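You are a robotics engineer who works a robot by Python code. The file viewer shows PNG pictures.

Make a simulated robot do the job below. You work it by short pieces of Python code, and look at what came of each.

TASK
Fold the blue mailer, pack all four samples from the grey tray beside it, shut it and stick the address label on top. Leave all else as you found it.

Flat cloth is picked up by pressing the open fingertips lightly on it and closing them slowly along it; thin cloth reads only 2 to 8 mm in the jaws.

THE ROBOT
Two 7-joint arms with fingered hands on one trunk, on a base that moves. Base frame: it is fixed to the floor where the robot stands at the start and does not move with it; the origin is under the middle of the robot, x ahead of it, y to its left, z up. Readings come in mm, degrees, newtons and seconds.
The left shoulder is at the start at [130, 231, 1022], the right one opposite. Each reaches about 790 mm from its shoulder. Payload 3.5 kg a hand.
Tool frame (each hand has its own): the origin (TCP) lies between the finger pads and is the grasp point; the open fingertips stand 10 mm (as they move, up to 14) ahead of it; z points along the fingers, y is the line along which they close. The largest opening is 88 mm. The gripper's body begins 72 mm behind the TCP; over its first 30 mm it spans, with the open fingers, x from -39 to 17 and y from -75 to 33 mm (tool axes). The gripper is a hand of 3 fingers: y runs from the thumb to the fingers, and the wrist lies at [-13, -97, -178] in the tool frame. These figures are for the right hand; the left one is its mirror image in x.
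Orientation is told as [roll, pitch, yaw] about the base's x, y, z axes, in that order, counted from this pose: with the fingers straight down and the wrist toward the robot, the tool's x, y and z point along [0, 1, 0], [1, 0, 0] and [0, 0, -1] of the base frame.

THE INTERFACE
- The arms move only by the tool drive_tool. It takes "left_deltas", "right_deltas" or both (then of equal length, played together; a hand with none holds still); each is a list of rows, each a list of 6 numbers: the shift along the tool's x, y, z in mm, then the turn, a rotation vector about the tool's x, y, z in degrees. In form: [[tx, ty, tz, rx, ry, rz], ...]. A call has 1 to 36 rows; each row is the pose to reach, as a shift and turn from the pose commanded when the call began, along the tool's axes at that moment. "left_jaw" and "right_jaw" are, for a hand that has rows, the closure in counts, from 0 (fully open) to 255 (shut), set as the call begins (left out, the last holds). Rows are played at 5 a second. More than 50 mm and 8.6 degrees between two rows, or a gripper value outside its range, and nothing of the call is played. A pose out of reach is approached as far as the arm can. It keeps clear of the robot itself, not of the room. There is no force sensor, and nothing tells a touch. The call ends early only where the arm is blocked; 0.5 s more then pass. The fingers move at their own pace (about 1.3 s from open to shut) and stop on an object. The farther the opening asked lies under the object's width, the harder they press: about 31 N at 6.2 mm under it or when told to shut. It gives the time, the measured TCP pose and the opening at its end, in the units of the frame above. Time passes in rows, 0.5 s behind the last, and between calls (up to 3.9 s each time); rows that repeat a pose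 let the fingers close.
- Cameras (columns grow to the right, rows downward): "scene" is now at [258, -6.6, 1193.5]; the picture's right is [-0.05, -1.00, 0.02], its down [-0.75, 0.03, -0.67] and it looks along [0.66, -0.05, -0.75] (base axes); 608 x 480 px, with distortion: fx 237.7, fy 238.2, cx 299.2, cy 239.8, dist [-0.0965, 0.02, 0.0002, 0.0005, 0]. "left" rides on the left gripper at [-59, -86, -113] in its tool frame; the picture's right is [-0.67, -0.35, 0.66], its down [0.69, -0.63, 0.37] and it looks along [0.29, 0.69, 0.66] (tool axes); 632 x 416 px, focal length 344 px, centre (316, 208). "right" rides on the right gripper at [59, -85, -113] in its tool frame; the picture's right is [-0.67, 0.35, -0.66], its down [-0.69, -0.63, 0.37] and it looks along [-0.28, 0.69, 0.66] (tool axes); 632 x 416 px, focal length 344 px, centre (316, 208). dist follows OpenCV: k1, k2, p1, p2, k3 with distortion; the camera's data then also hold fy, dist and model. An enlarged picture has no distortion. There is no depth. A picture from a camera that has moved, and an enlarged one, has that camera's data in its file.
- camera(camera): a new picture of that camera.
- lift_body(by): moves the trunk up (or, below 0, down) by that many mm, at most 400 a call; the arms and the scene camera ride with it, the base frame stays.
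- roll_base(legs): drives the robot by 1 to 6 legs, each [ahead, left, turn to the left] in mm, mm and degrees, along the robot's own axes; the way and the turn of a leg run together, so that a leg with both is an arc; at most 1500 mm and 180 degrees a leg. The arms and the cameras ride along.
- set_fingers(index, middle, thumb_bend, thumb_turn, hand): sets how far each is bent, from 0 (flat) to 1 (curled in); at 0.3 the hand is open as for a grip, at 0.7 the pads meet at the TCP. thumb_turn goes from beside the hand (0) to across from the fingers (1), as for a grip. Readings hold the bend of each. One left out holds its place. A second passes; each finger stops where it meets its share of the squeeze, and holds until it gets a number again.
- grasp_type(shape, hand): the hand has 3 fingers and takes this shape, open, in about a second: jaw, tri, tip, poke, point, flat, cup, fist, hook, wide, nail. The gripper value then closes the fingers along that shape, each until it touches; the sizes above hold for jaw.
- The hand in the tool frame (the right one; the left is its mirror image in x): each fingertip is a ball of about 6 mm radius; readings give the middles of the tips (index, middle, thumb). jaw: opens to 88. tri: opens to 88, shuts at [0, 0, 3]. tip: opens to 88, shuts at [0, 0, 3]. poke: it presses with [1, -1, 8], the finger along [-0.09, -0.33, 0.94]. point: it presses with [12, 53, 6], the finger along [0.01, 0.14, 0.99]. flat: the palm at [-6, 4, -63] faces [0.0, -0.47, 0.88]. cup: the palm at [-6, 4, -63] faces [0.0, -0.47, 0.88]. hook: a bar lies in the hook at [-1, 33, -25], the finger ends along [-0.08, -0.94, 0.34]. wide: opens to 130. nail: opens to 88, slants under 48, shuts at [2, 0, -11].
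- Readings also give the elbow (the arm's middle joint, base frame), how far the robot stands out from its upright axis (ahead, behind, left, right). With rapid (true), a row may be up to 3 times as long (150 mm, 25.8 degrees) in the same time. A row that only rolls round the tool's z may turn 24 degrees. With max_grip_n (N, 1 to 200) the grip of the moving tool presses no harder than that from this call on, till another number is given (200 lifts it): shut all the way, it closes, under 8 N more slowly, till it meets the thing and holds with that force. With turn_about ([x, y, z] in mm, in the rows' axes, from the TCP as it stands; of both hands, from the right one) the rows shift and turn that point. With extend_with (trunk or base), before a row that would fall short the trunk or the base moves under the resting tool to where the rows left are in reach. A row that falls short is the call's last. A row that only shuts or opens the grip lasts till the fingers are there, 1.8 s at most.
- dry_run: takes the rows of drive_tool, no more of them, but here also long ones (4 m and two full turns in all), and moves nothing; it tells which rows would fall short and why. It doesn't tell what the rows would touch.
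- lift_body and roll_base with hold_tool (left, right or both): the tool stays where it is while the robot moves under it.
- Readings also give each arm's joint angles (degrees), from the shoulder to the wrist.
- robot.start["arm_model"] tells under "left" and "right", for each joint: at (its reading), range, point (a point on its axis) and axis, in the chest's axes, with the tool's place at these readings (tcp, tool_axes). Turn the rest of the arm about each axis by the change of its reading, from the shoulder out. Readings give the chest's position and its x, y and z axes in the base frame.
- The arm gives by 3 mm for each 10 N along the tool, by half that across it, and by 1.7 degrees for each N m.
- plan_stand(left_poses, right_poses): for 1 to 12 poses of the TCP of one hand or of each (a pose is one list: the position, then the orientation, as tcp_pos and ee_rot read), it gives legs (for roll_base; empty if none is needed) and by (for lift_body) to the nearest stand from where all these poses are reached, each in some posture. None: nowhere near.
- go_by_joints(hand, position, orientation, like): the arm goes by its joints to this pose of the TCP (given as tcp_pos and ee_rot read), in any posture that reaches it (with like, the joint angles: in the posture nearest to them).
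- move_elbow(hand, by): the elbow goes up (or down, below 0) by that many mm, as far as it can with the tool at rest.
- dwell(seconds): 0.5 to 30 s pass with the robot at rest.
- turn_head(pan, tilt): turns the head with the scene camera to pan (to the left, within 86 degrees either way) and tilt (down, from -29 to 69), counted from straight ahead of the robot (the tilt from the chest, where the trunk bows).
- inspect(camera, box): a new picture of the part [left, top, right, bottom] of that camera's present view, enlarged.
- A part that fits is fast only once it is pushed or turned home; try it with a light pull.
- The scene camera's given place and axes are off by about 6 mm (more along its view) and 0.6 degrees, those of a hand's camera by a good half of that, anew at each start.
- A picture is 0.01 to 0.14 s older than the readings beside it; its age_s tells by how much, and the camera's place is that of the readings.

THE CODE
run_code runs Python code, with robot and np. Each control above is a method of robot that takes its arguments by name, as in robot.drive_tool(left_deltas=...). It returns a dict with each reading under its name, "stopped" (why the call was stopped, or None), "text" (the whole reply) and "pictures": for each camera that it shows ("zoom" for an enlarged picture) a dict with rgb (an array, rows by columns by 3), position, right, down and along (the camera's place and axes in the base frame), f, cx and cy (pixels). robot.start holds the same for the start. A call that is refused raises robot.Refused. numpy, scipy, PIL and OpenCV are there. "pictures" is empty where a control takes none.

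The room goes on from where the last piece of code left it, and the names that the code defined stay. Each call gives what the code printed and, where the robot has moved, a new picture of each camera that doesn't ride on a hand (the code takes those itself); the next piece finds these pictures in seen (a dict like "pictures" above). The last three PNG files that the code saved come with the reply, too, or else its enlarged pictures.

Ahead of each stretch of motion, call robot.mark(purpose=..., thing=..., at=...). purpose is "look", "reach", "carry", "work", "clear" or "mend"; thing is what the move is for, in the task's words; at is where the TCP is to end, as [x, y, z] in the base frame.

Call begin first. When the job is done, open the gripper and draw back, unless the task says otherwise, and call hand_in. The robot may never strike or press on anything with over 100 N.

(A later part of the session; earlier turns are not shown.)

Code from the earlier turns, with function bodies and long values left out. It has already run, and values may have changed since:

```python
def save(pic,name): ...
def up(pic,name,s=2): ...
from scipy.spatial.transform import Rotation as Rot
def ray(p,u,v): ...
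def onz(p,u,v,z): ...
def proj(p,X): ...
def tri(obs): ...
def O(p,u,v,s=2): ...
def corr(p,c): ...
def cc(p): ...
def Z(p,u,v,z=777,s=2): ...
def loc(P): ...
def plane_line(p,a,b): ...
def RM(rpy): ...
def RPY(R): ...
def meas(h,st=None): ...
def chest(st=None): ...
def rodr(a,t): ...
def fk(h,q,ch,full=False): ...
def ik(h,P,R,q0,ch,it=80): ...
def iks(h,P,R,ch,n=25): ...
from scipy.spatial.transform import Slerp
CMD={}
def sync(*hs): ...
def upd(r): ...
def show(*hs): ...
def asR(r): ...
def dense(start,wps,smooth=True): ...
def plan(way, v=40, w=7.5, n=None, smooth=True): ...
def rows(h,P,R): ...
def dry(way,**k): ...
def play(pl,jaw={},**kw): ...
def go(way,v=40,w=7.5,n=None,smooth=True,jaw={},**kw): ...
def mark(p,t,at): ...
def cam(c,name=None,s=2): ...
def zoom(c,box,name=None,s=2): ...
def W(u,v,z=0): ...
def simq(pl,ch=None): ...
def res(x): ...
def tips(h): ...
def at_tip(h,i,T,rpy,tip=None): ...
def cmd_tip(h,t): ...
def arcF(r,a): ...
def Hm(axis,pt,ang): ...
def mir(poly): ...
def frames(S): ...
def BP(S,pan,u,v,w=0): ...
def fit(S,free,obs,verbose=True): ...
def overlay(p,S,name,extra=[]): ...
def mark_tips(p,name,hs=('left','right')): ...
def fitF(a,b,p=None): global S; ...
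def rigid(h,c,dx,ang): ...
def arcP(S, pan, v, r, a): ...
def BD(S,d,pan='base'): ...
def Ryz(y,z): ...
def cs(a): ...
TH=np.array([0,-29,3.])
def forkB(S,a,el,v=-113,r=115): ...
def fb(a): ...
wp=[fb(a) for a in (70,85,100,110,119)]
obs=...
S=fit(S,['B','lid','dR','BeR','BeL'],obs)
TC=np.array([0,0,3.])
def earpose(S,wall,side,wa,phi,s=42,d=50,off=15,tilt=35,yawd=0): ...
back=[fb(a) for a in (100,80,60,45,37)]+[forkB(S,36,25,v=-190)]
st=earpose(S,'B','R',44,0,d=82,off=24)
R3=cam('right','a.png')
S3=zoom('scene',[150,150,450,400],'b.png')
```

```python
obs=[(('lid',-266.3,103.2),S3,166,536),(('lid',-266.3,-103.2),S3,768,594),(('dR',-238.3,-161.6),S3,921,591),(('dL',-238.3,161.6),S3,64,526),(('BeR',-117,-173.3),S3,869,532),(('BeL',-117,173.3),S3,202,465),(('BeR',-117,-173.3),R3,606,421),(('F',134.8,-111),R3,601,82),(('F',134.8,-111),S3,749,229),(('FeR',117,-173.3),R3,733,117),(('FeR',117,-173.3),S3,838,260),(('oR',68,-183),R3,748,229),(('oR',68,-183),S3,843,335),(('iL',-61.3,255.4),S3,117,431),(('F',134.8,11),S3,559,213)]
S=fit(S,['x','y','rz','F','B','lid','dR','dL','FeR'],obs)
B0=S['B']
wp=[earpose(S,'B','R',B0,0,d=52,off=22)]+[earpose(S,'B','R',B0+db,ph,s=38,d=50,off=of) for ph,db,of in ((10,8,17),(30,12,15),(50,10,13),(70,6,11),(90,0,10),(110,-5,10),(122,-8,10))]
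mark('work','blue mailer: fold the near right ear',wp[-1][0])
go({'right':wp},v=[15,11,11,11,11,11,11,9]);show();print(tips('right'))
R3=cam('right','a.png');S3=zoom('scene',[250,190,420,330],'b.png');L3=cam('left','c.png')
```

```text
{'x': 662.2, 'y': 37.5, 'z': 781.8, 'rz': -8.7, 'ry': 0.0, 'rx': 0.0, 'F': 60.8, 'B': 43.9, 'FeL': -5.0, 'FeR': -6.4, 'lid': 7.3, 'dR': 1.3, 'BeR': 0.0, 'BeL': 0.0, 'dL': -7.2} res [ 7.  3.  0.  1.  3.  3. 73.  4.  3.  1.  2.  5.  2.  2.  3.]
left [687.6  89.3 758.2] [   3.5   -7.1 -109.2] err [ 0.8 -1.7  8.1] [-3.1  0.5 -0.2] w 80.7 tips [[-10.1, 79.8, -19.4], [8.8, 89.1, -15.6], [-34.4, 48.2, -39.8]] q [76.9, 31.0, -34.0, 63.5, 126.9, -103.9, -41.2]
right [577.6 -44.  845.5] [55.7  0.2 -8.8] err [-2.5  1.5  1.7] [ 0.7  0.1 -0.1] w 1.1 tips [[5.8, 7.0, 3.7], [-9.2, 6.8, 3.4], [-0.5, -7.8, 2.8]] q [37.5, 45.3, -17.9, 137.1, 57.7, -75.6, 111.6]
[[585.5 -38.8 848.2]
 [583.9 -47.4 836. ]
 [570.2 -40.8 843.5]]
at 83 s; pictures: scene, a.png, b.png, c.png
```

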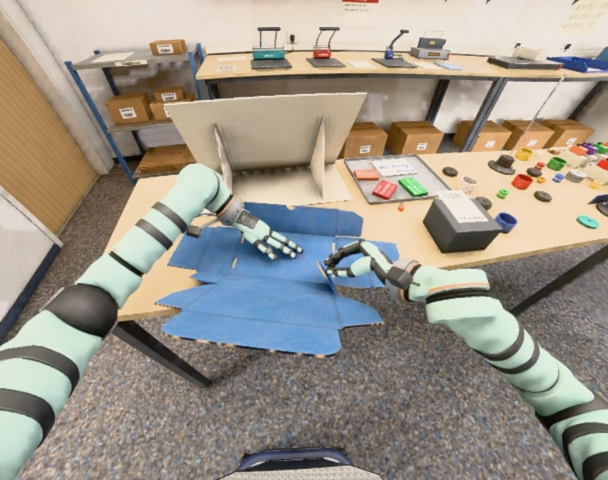

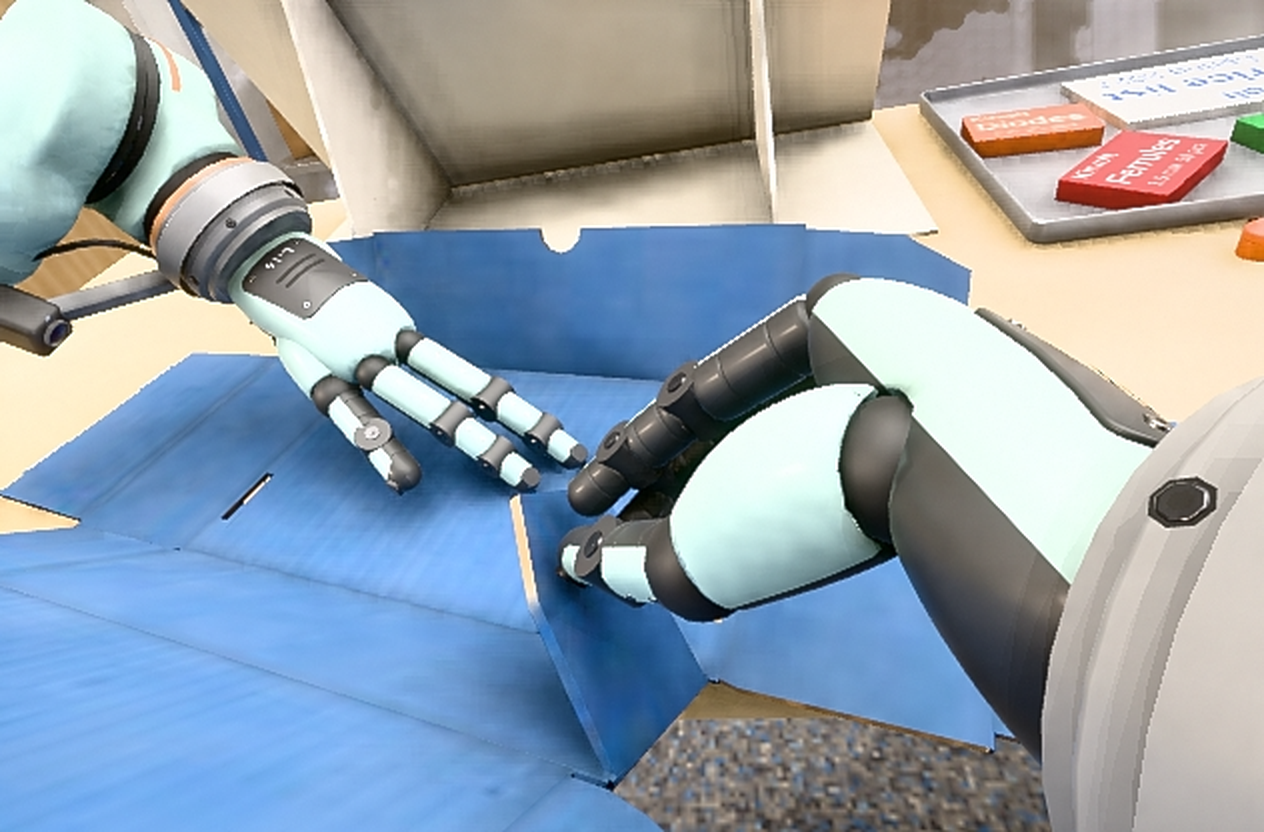

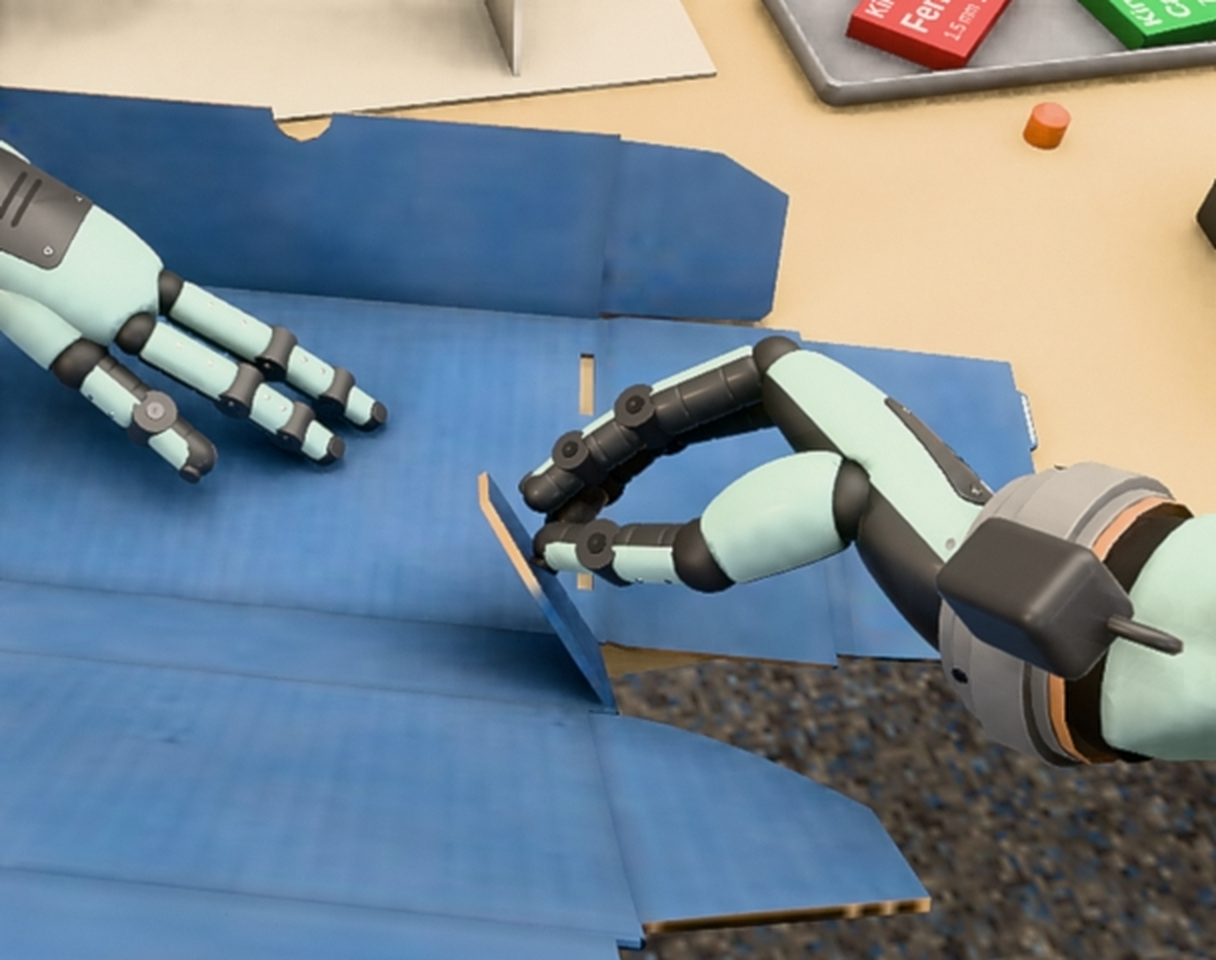

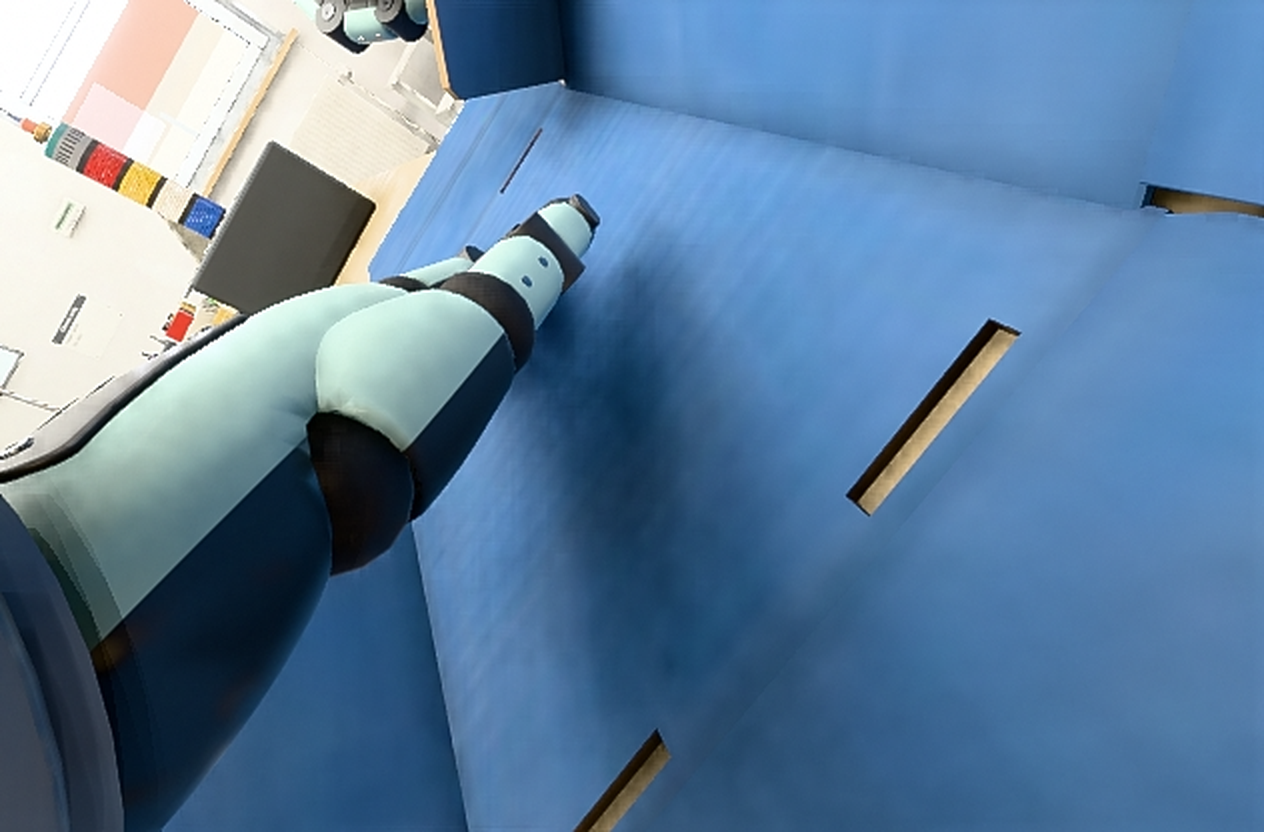

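```python
F0=61
wp=[earpose(S,'B','R',B0-10,138,s=36,d=50,off=10)]
go({'right':wp},v=8)
st=earpose(S,'F','R',F0,0,s=45,d=84,off=26)
wp=[earpose(S,'B','R',B0,100,s=36,d=52,off=12),earpose(S,'B','R',B0,55,s=32,d=56,off=22),(st[0]+BD(S,[-45,-6,18]),st[1]),st]
mark('reach','blue mailer: far right ear',st[0])
go({'right':wp},v=[20,25,35,22]);
wp=[earpose(S,'F','R',F0,0,s=45,d=52,off=24)]+[earpose(S,'F','R',F0+db,ph,s=40,d=50,off=of) for ph,db,of in ((10,6,18),(30,10,15),(50,9,13),(70,5,11),(90,0,10),(110,-4,10),(125,-7,10),(138,-9,10))]
mark('work','blue mailer: fold the far right ear',wp[-1][0])
go({'right':wp},v=[15,12,12,12,12,12,12,10,9]);show();print(tips('right'))
R3=cam('right','a.png');S3=zoom('scene',[250,170,420,320],'b.png')
```

```text
left [687.8  89.6 757.7] [   3.5   -7.  -109.2] err [ 1.  -1.4  7.6] [-3.   0.5 -0.2] w 0.0 tips [[-9.3, 80.4, -20.9], [9.4, 89.2, -17.0], [-34.4, 48.2, -39.8]] q [76.8, 30.9, -34.1, 63.3, 126.6, -103.8, -41.4]
right [705.7 -50.7 841.8] [55.5  0.2 -8.9] err [-1.7  1.9  2.2] [ 0.5  0.1 -0.2] w 3.3 tips [[4.5, 7.5, 3.6], [-8.8, 6.3, 2.2], [0.5, -8.2, 1.9]] q [51.7, 42.9, -21.0, 108.4, 64.4, -62.5, 93.3]
[[714.  -46.4 843.4]
 [711.4 -54.8 833.3]
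 [697.9 -47.6 841.2]]
at 90 s; pictures: scene, a.png, b.png
```

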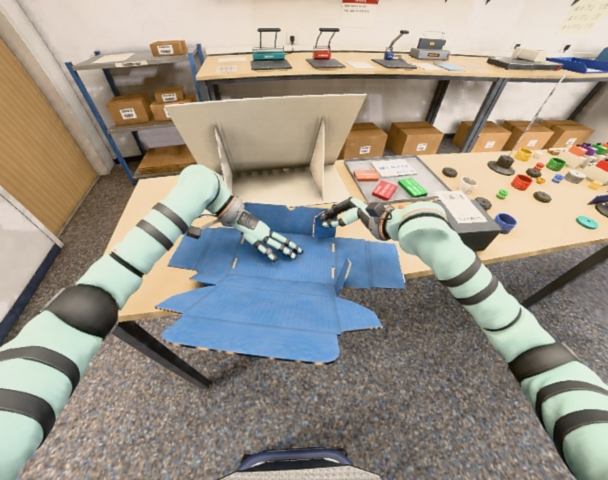

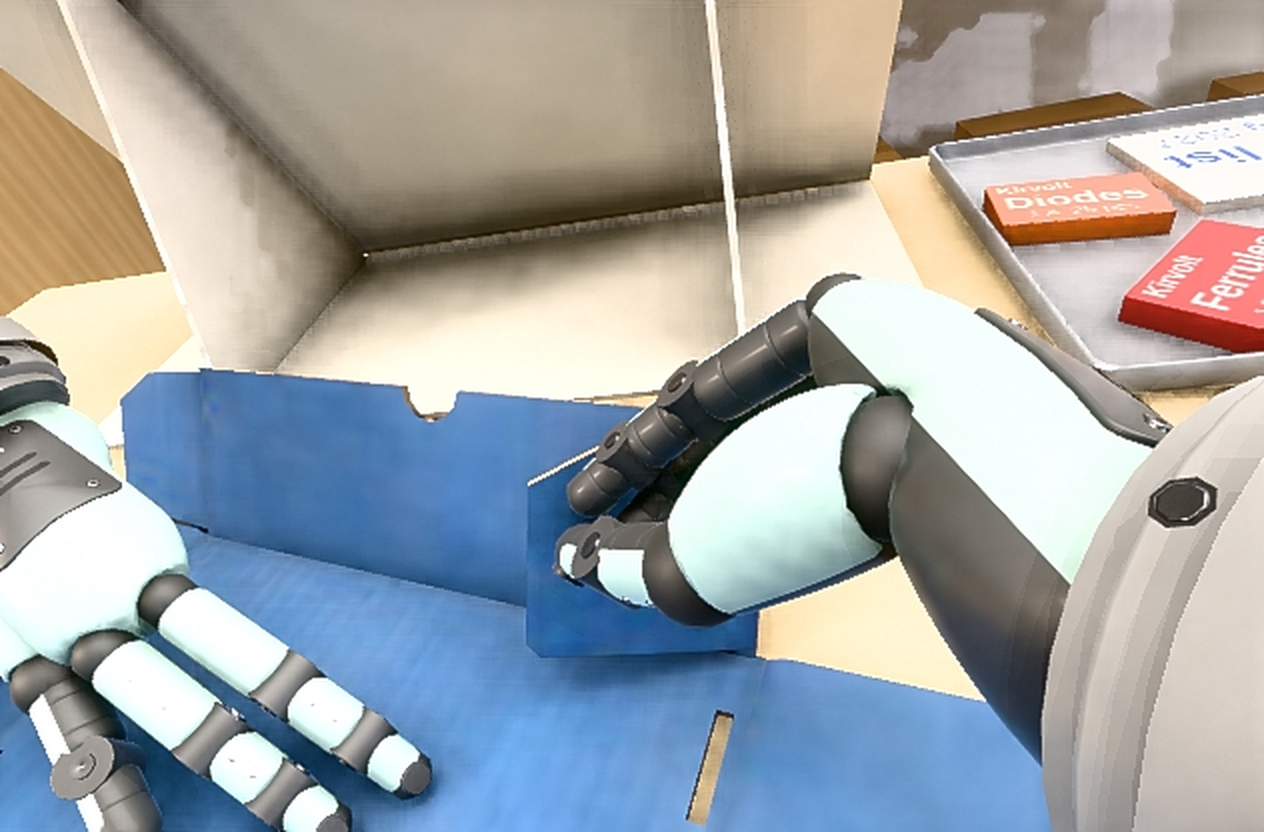

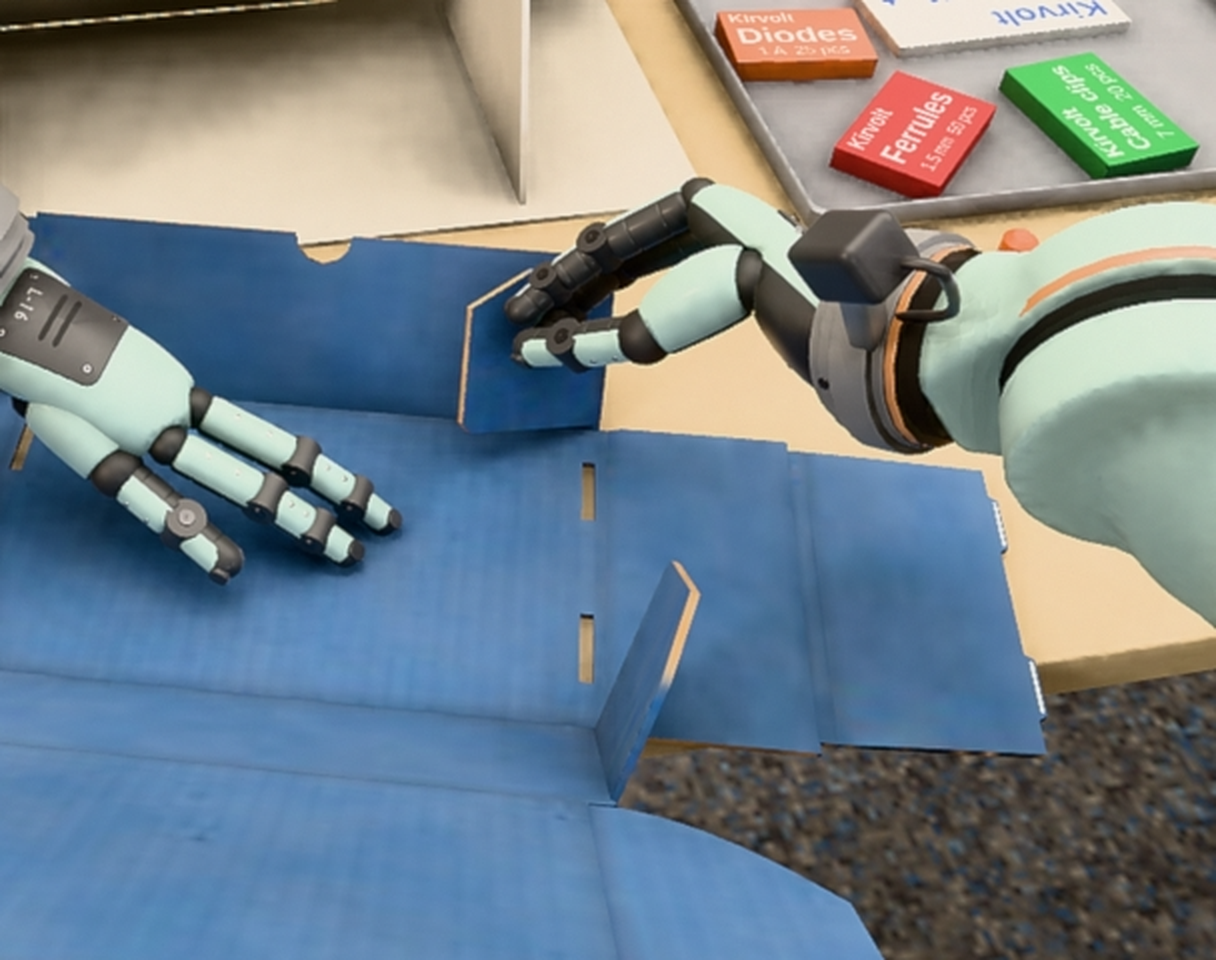

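```python
def forkS(S,side,gam,u,r,dg,pit,hand='right',off=-9,tip=TH):
    # thumb under a side flap raised by gam; dg: tool's slant toward +u; pit: tool pitched toward the flap
    sv=1 if side=='L' else -1;T=dict(S);T['o'+side]=gam;pan='o'+side
    p=BP(T,pan,u,sv*(115.2+r),off);c,s=cs(dg);cp,sp=cs(pit)
    d=np.array([s,-sv*c,0]);n=np.array([0,0,1.])
    return at_tip(hand,2,p,Ryz(BD(T,n*cp+d*sp,pan),BD(T,d*cp-n*sp,pan)),tip)
pre=forkS(S,'R',0,-66,156,30,10,off=-15);ins=forkS(S,'R',0,-46,124,30,10,off=-15)
def mid(a,b,f=.5): return Slerp([0,1],Rot.from_matrix([a,b]))(f).as_matrix()
R0_=CMD['right'][1]
w1=earpose(S,'F','R',F0,90,s=38,d=54,off=14);w2=(BP(S,'base',-5,-205,68),R0_)
wp=[w1,w2,(BP(S,'base',-62,-272,42),mid(R0_,pre[1],.6)),pre]
rest=[ins]+[forkS(S,'R',g,u,124,dg,pit) for g,u,dg,pit in ((10,-46,30,10),(30,-44,25,8),(50,-35,12,5),(70,-20,-5,2),(90,-8,-18,0),(108,0,-22,-15))]
dry({'right':wp+rest});print(RPY(rest[-1][1]),RPY(pre[1]))
mark('reach','blue mailer: right side flap',pre[0])
go({'right':wp[:2]},v=[20,35]);go({'right':wp[2:]},v=[30,18],jaw={'right':125});show();print(tips('right'))
R3=cam('right','a.png');S3=zoom('scene',[220,170,460,370],'b.png')
```

```text
30 rows: every row is in reach
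right fingertips at the last pose, as now bent (base frame): [[652.0, -9.0, 901.0], [666.0, -13.0, 897.0], [653.0, -25.0, 902.0]]
[20.9  4.  75.7] [ -0.  -80.   51.3]
left [687.8  89.7 757.5] [   3.5   -6.9 -109.2] err [ 1.  -1.3  7.4] [-2.9  0.5 -0.2] w 80.5 tips [[-9.3, 80.4, -20.9], [8.9, 90.3, -17.4], [-34.4, 48.2, -39.8]] q [76.8, 30.8, -34.1, 63.0, 126.6, -103.8, -41.6]
right [ 556.  -215.1  799.1] [ -0.3 -80.7  51.5] err [-2.1  1.2  3.1] [ 0.5 -0.5 -0. ] w 44.8 tips [[5.0, 28.6, 4.1], [-8.8, 28.2, 3.6], [-0.8, -29.2, 3.4]] q [10.8, 13.3, 24.2, 104.2, 152.5, -77.3, -68.5]
[[ 557.5 -205.2  826.7]
 [ 567.9 -214.3  826.4]
 [ 555.8 -216.7  769.7]]
at 95 s; pictures: scene, a.png, b.png
```

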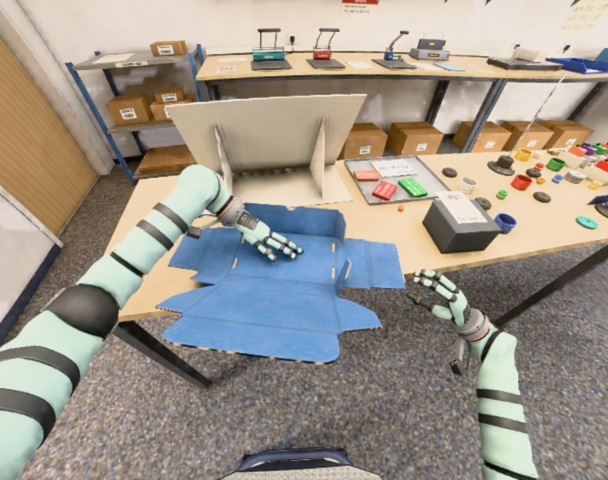

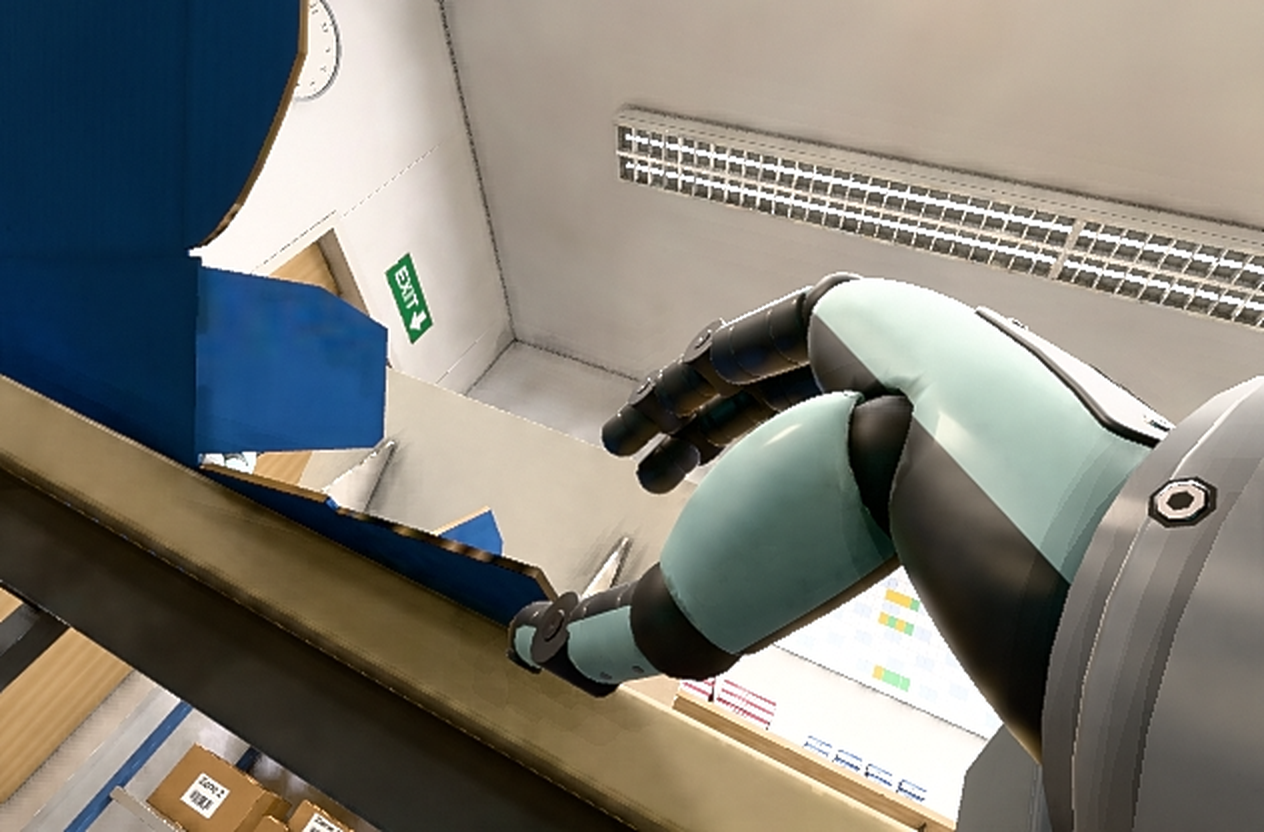

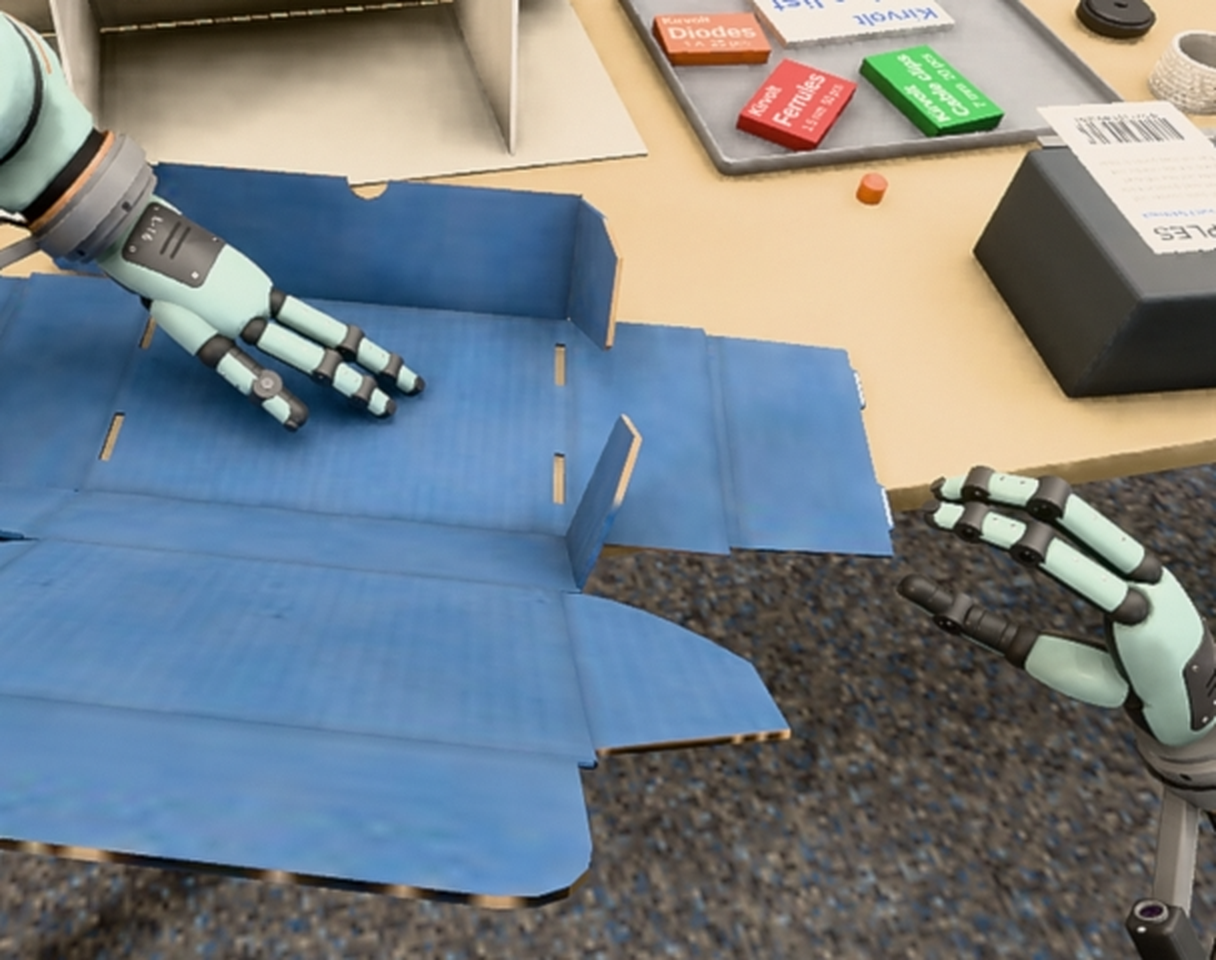

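```python
S.update(B=38,BeR=58,FeR=58,F=57)
obs=[(('lid',-266.3,-103.2),S3,597,763),(('dR',-238.3,-161.6),S3,790,730),(('BeR',-117,-173.3),S3,636,433),(('BeR',-73,-173.3),S3,622,415),(('B',-136.3,-111),S3,581,589),(('F',134.8,-111),S3,581,195),(('FeR',117,-173.3),S3,617,258),(('FeR',73,-173.3),S3,607,347),(('oR',68,-183),S3,705,329),(('iR',-61.3,-255.4),S3,893,553),(('F',134.8,11),S3,347,176),(('base',-49.2,109.7),S3,99,460),(('BeR',-117,-173.3,-2.7),R3,388,327)]
S=fit(S,['x','y','rz','F','B','lid','FeR','BeR'],obs)
wp=[forkS(S,'R',0,-46,124,30,10,off=-17)]+[forkS(S,'R',g,u,124,dg,pit) for g,u,dg,pit in ((8,-46,30,10),(20,-45,28,9),(35,-42,22,8),(52,-34,10,5),(70,-20,-5,2),(82,-12,-14,0))]
mark('work','blue mailer: raise the right side wall',wp[-1][0])
go({'right':wp},v=[14,10,14,16,16,16,12]);show();print(tips('right'))
R3=cam('right','a.png');S3=zoom('scene',[220,130,460,330],'b.png');L3=cam('left','c.png')
```

```text
{'x': 660.6, 'y': 38.5, 'z': 781.8, 'rz': -8.7, 'ry': 0.0, 'rx': 0.0, 'F': 59.9, 'B': 41.2, 'FeL': -5.0, 'FeR': 76.8, 'lid': -0.4, 'dR': 1.3, 'BeR': 73.4, 'BeL': 0.0, 'dL': -7.2} res [1. 0. 0. 3. 1. 1. 1. 1. 3. 5. 1. 1. 4.]
left [687.9  89.6 757.6] [   3.5   -6.9 -109.2] err [ 1.1 -1.4  7.5] [-2.9  0.5 -0.2] w 0.0 tips [[-9.3, 80.4, -20.9], [9.0, 89.1, -17.3], [-34.4, 48.2, -39.8]] q [76.7, 30.9, -34.1, 63.4, 126.6, -103.8, -41.4]
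right [631.  -69.2 910.3] [14.2 -8.3 81.3] err [-1.7  1.   1.3] [0.3 0.2 0. ] w 44.9 tips [[5.0, 28.6, 4.1], [-8.8, 28.2, 3.6], [-0.8, -28.0, 2.8]] q [81.2, 53.6, -34.9, 88.0, 142.0, -98.3, 2.3]
[[629.6 -39.9 911.7]
 [642.9 -42.  908.8]
 [627.  -96.2 903.4]]
at 99 s; pictures: scene, a.png, b.png, c.png
```

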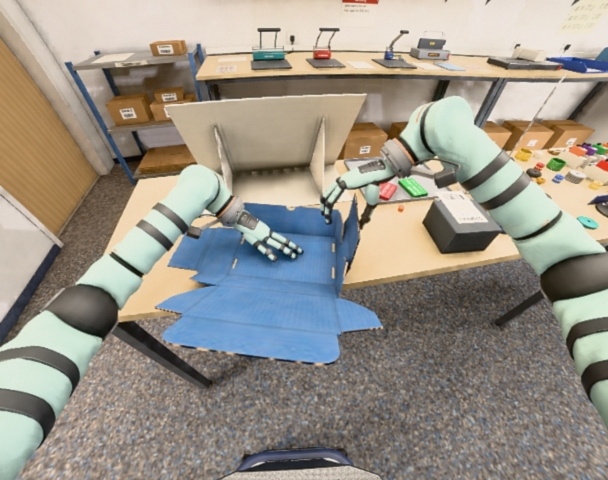

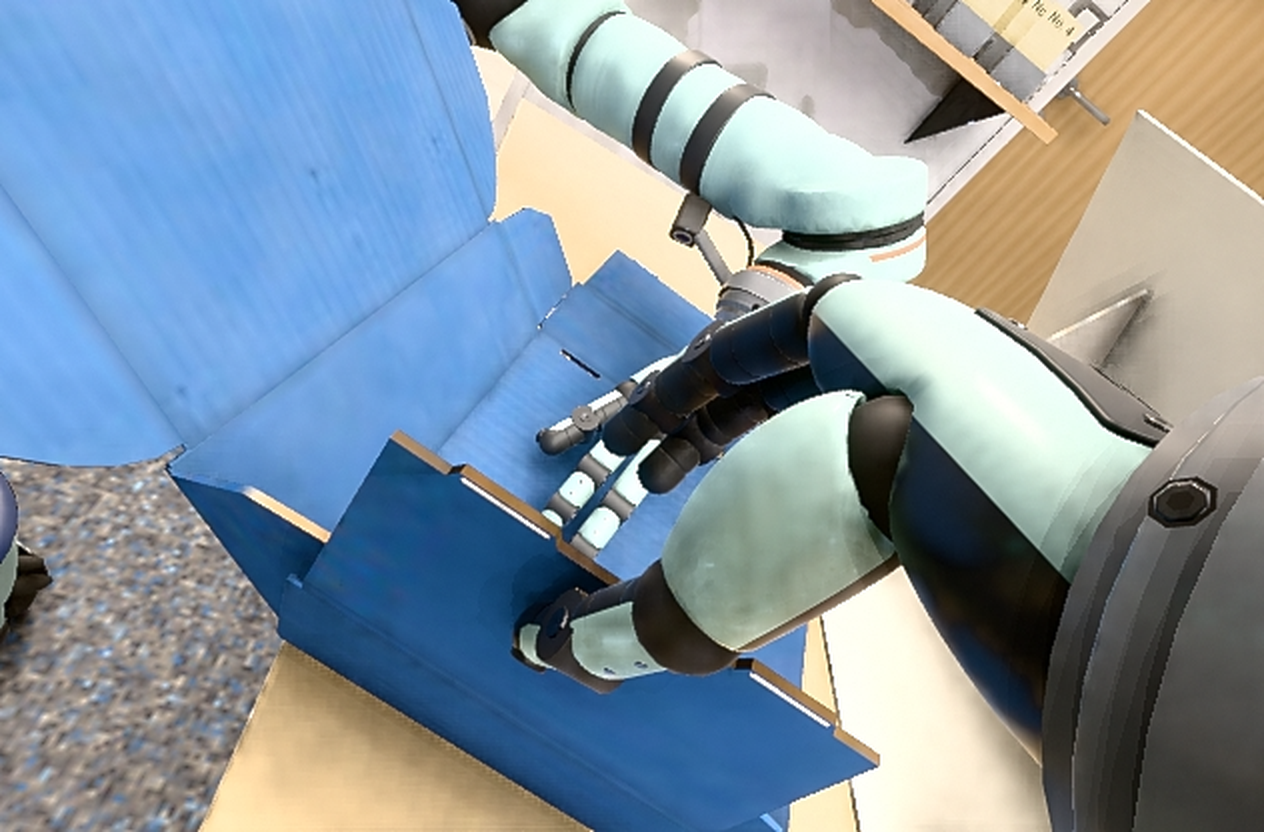

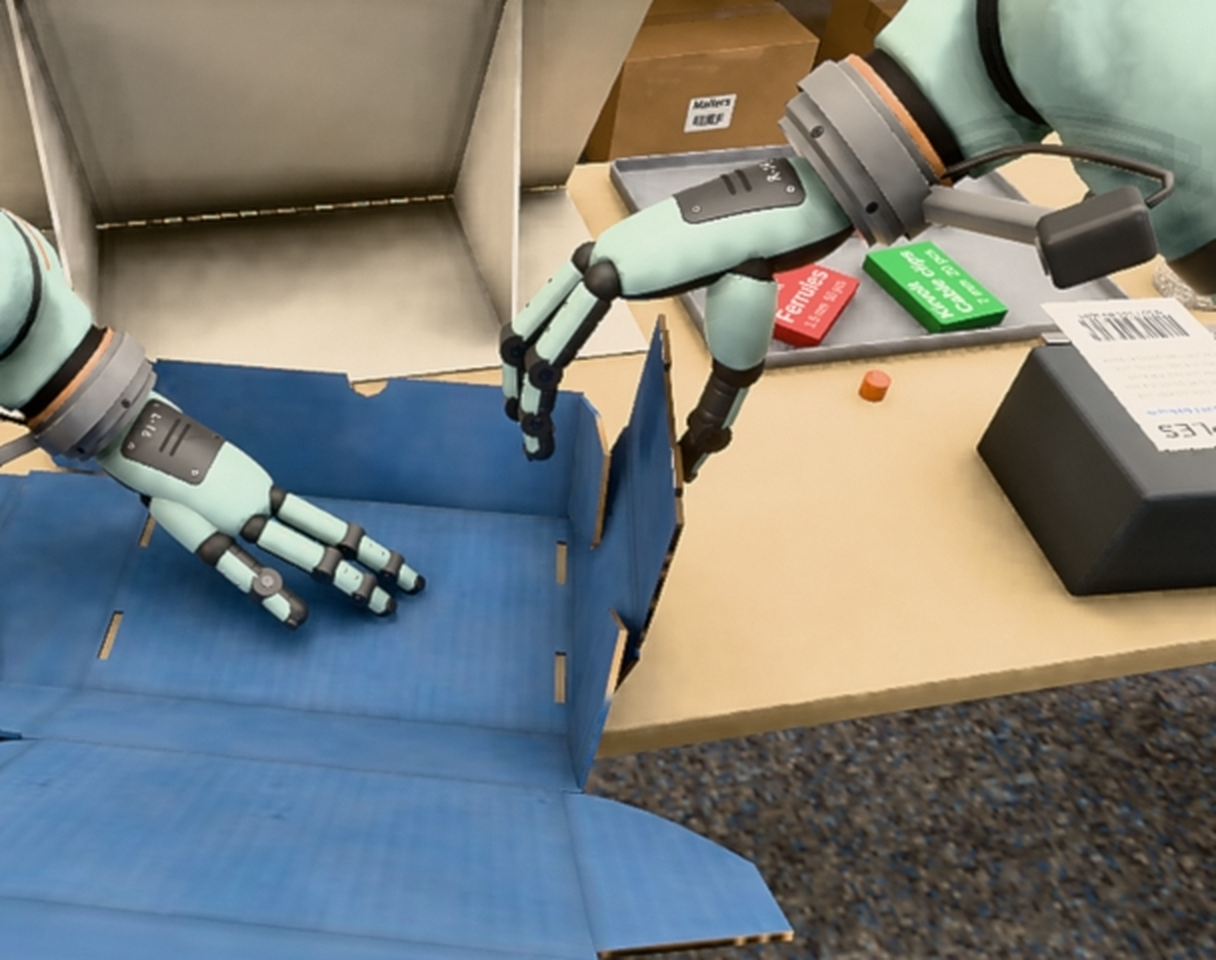

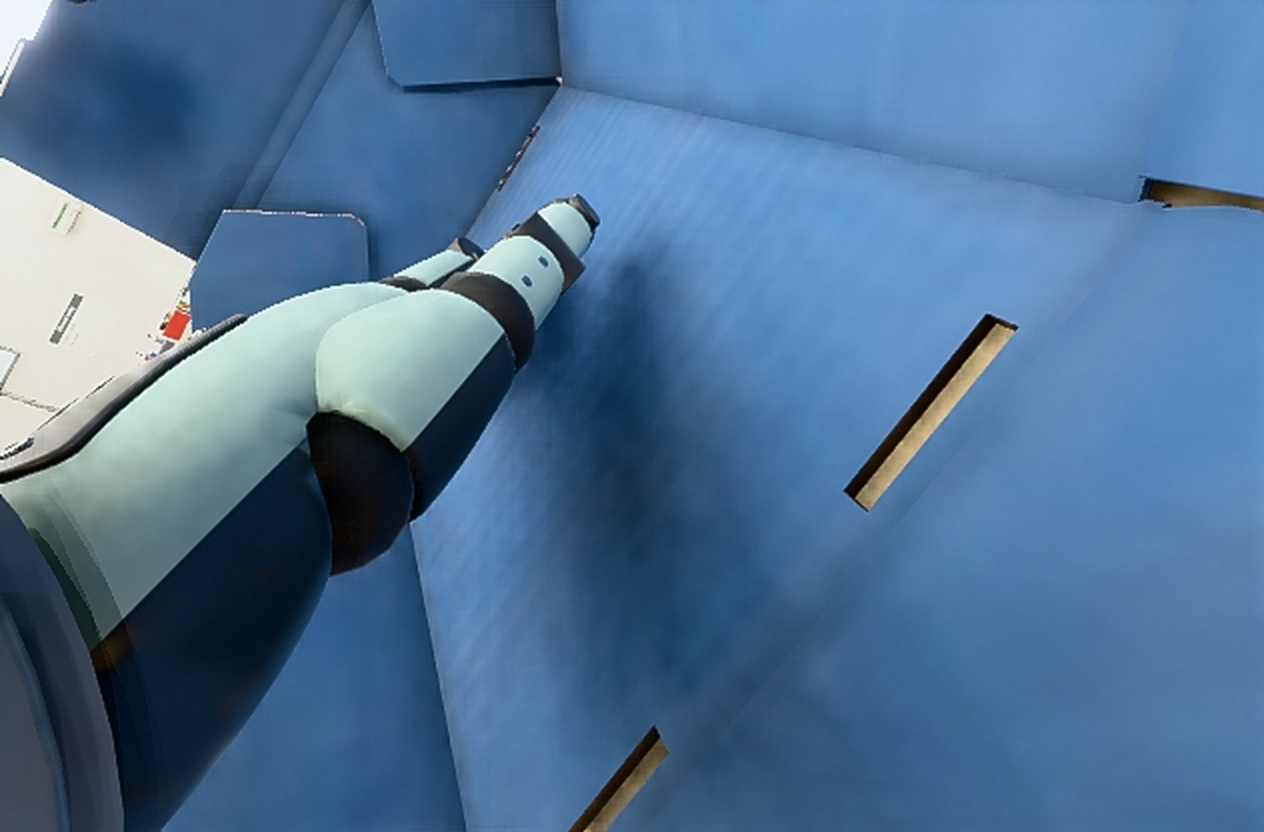

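```python
wp=[forkS(S,'R',g,u,124,dg,pit) for g,u,dg,pit in ((94,-6,-20,-4),(106,0,-22,-14),(116,0,-22,-22))]
mark('work','blue mailer: fold the right side wall past upright',wp[-1][0])
go({'right':wp},v=10);show();print(tips('right'))
R3=cam('right','a.png');S3=zoom('scene',[220,130,460,330],'b.png');L3=cam('left','c.png')
```

```text
left [687.8  89.5 757.9] [   3.6   -7.  -109.1] err [ 1.  -1.5  7.8] [-3.   0.4 -0. ] w 80.6 tips [[-10.4, 81.6, -22.9], [9.2, 88.7, -16.5], [-34.4, 48.2, -39.8]] q [76.7, 30.9, -34.1, 63.4, 126.7, -103.8, -41.4]
right [659.6  -2.6 898.1] [19.9  4.9 73. ] err [-0.1 -1.2  2. ] [ 0.5 -0.  -0.2] w 45.5 tips [[5.0, 28.6, 4.1], [-8.8, 28.2, 3.6], [0.3, -30.1, 3.0]] q [95.1, 41.4, -48.2, 72.6, 137.4, -101.4, 16.6]
[[662.   26.3 893.5]
 [674.4  21.7 889.3]
 [649.5 -31.1 898. ]]
at 101 s; pictures: scene, a.png, b.png, c.png
```

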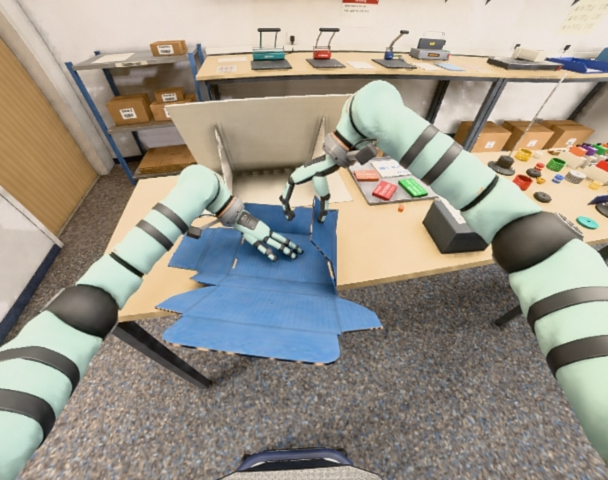

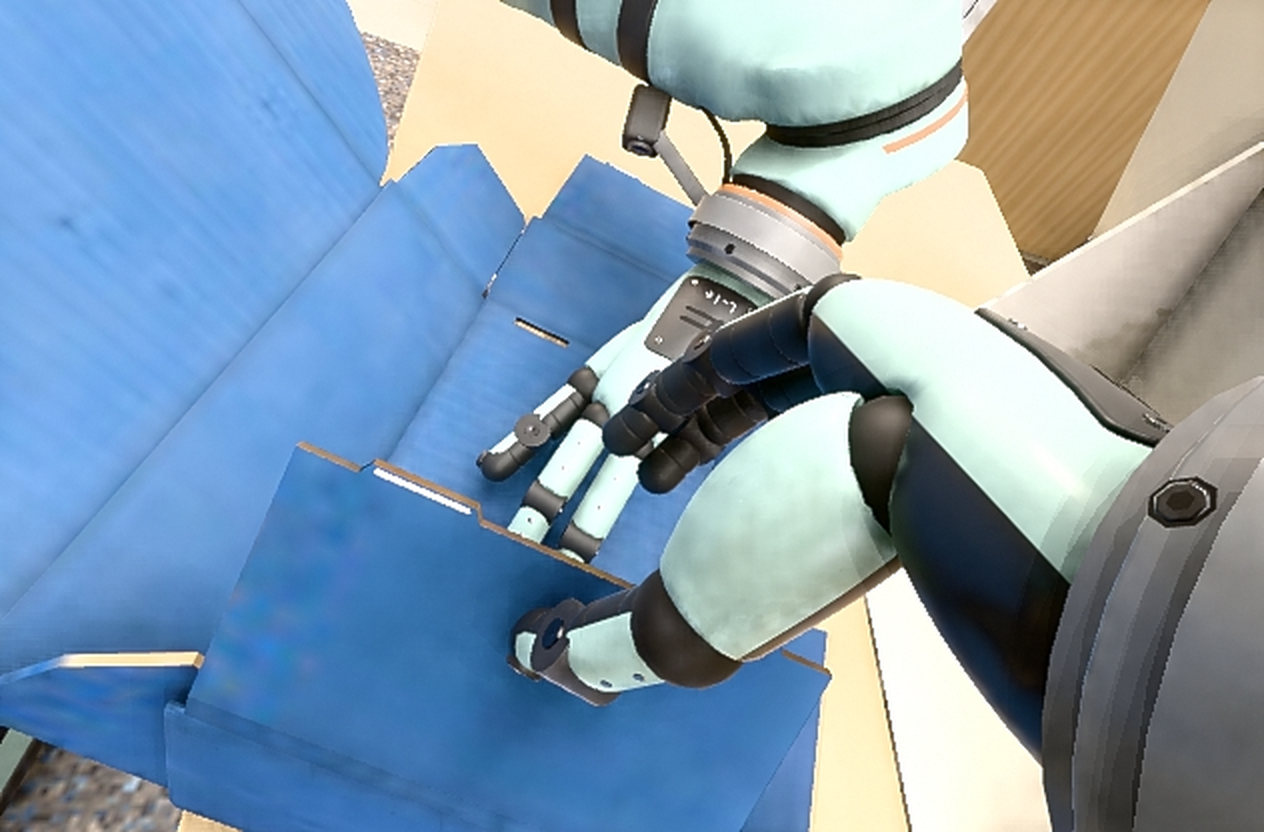

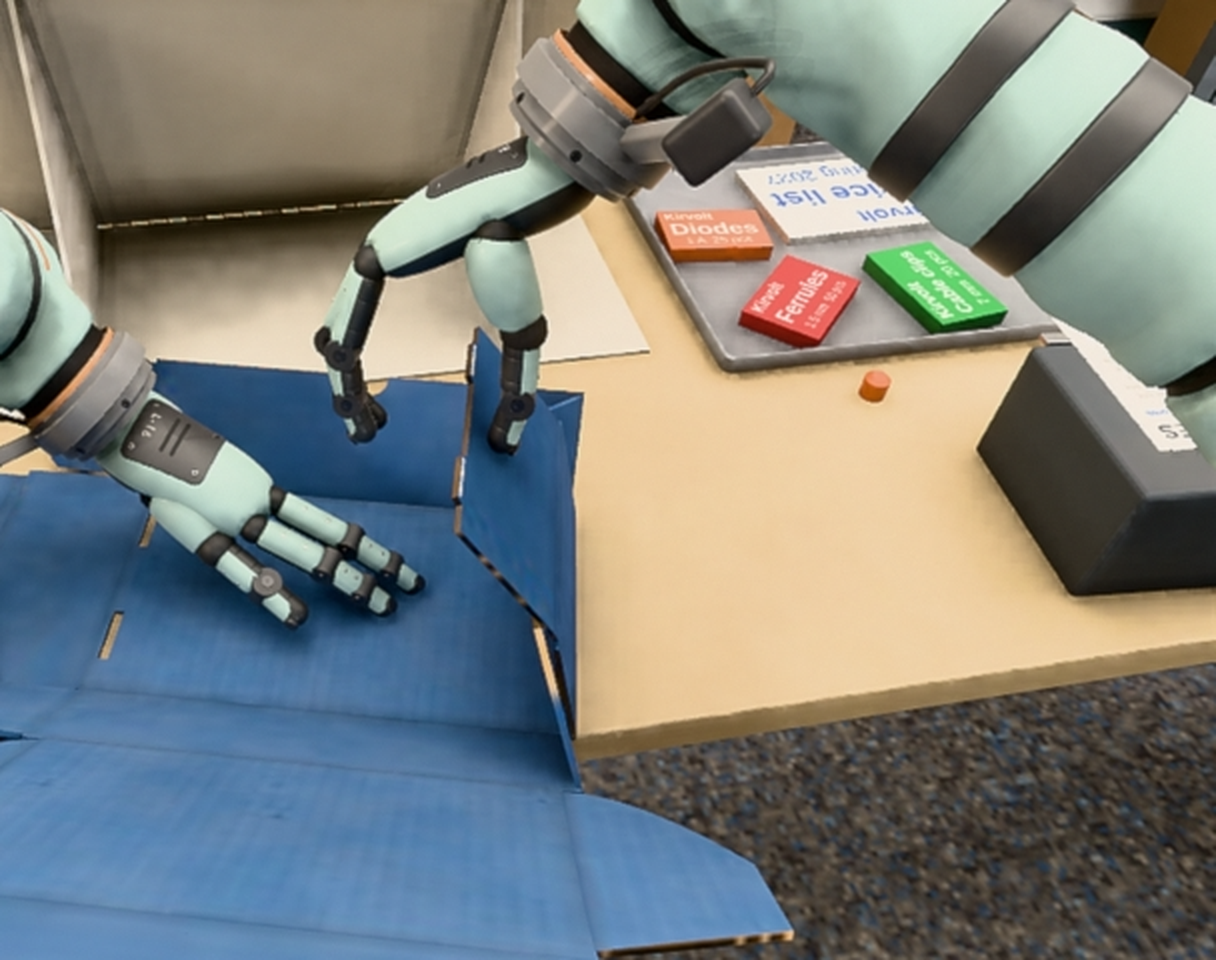

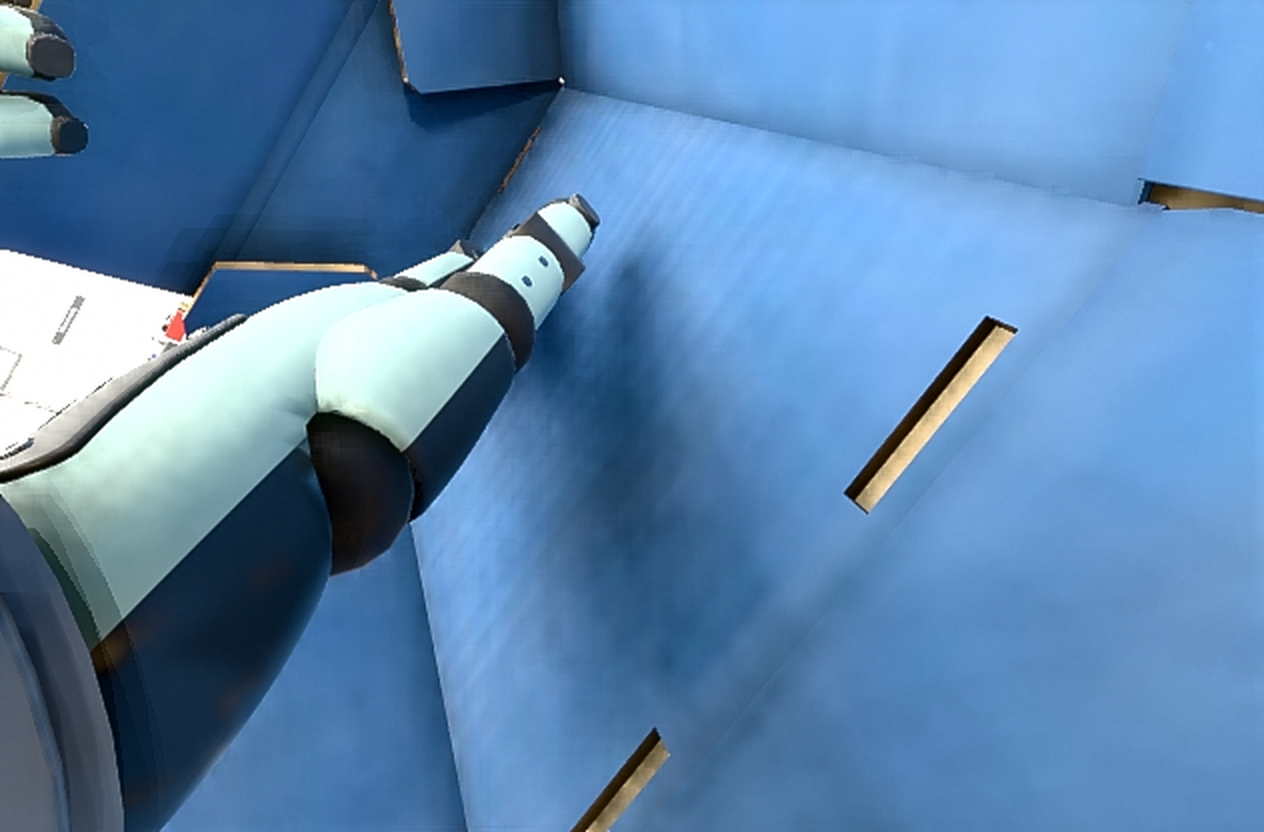

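```python
S.update(oR=108,bR=10,iR=10,BeR=110,FeR=115)
obs=[(('iR',-61.3,-255.4),R3,303,441),(('iR',-61.3,-255.4),S3,457,533),(('iR',61.3,-255.4),S3,476,330),(('oR',-68,-183,-2.7),R3,165,708),(('iR',61.3,-255.4,-2.7),R3,831,675),(('BeR',-117,-173.3),S3,533,626),(('FeR',117,-173.3),L3,213,272),(('BeR',-73,-173.3),L3,402,85)]
S=fit(S,['oR','iR','BeR','FeR'],obs)
Rr=CMD['right'][1];T0=cmd_tip('right',TH)
wp=[at_tip('right',2,T0+BD(S,d),Rr,TH) for d in ([0,15,-8],[0,28,-20])]
go({'right':wp},v=9);show();print(tips('right'))
R3=cam('right','a.png');S3=zoom('scene',[220,130,460,330],'b.png');L3=cam('left','c.png')
```

```text
{'x': 660.6, 'y': 38.5, 'z': 781.8, 'rz': -8.7, 'ry': 0.0, 'rx': 0.0, 'F': 59.9, 'B': 41.2, 'FeL': -5.0, 'FeR': 123.5, 'lid': -0.4, 'dR': 1.3, 'BeR': 111.5, 'BeL': 0.0, 'dL': -7.2, 'oR': 103.7, 'bR': 10.0, 'iR': 14.6} res [2. 4. 4. 2. 6. 2. 2. 5.]
left [687.7  89.5 757.9] [   3.5   -7.  -109.1] err [ 0.9 -1.5  7.8] [-3.   0.5 -0.1] w 80.6 tips [[-10.1, 80.9, -21.8], [9.2, 88.7, -16.5], [-34.4, 48.2, -39.8]] q [76.7, 30.9, -34.1, 63.4, 126.6, -103.8, -41.4]
right [663.7  25.5 879.1] [20.3  5.1 73.1] err [-0.2 -0.8  3. ] [ 0.5  0.4 -0.1] w 44.0 tips [[5.0, 28.6, 4.1], [-8.8, 28.2, 3.6], [0.0, -28.4, 2.6]] q [95.1, 36.6, -49.1, 69.1, 133.5, -98.8, 15.2]
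[[666.1  54.4 874.5]
 [678.4  49.8 870.2]
 [654.6  -1.5 879.2]]
at 102 s; pictures: scene, a.png, b.png, c.png
```

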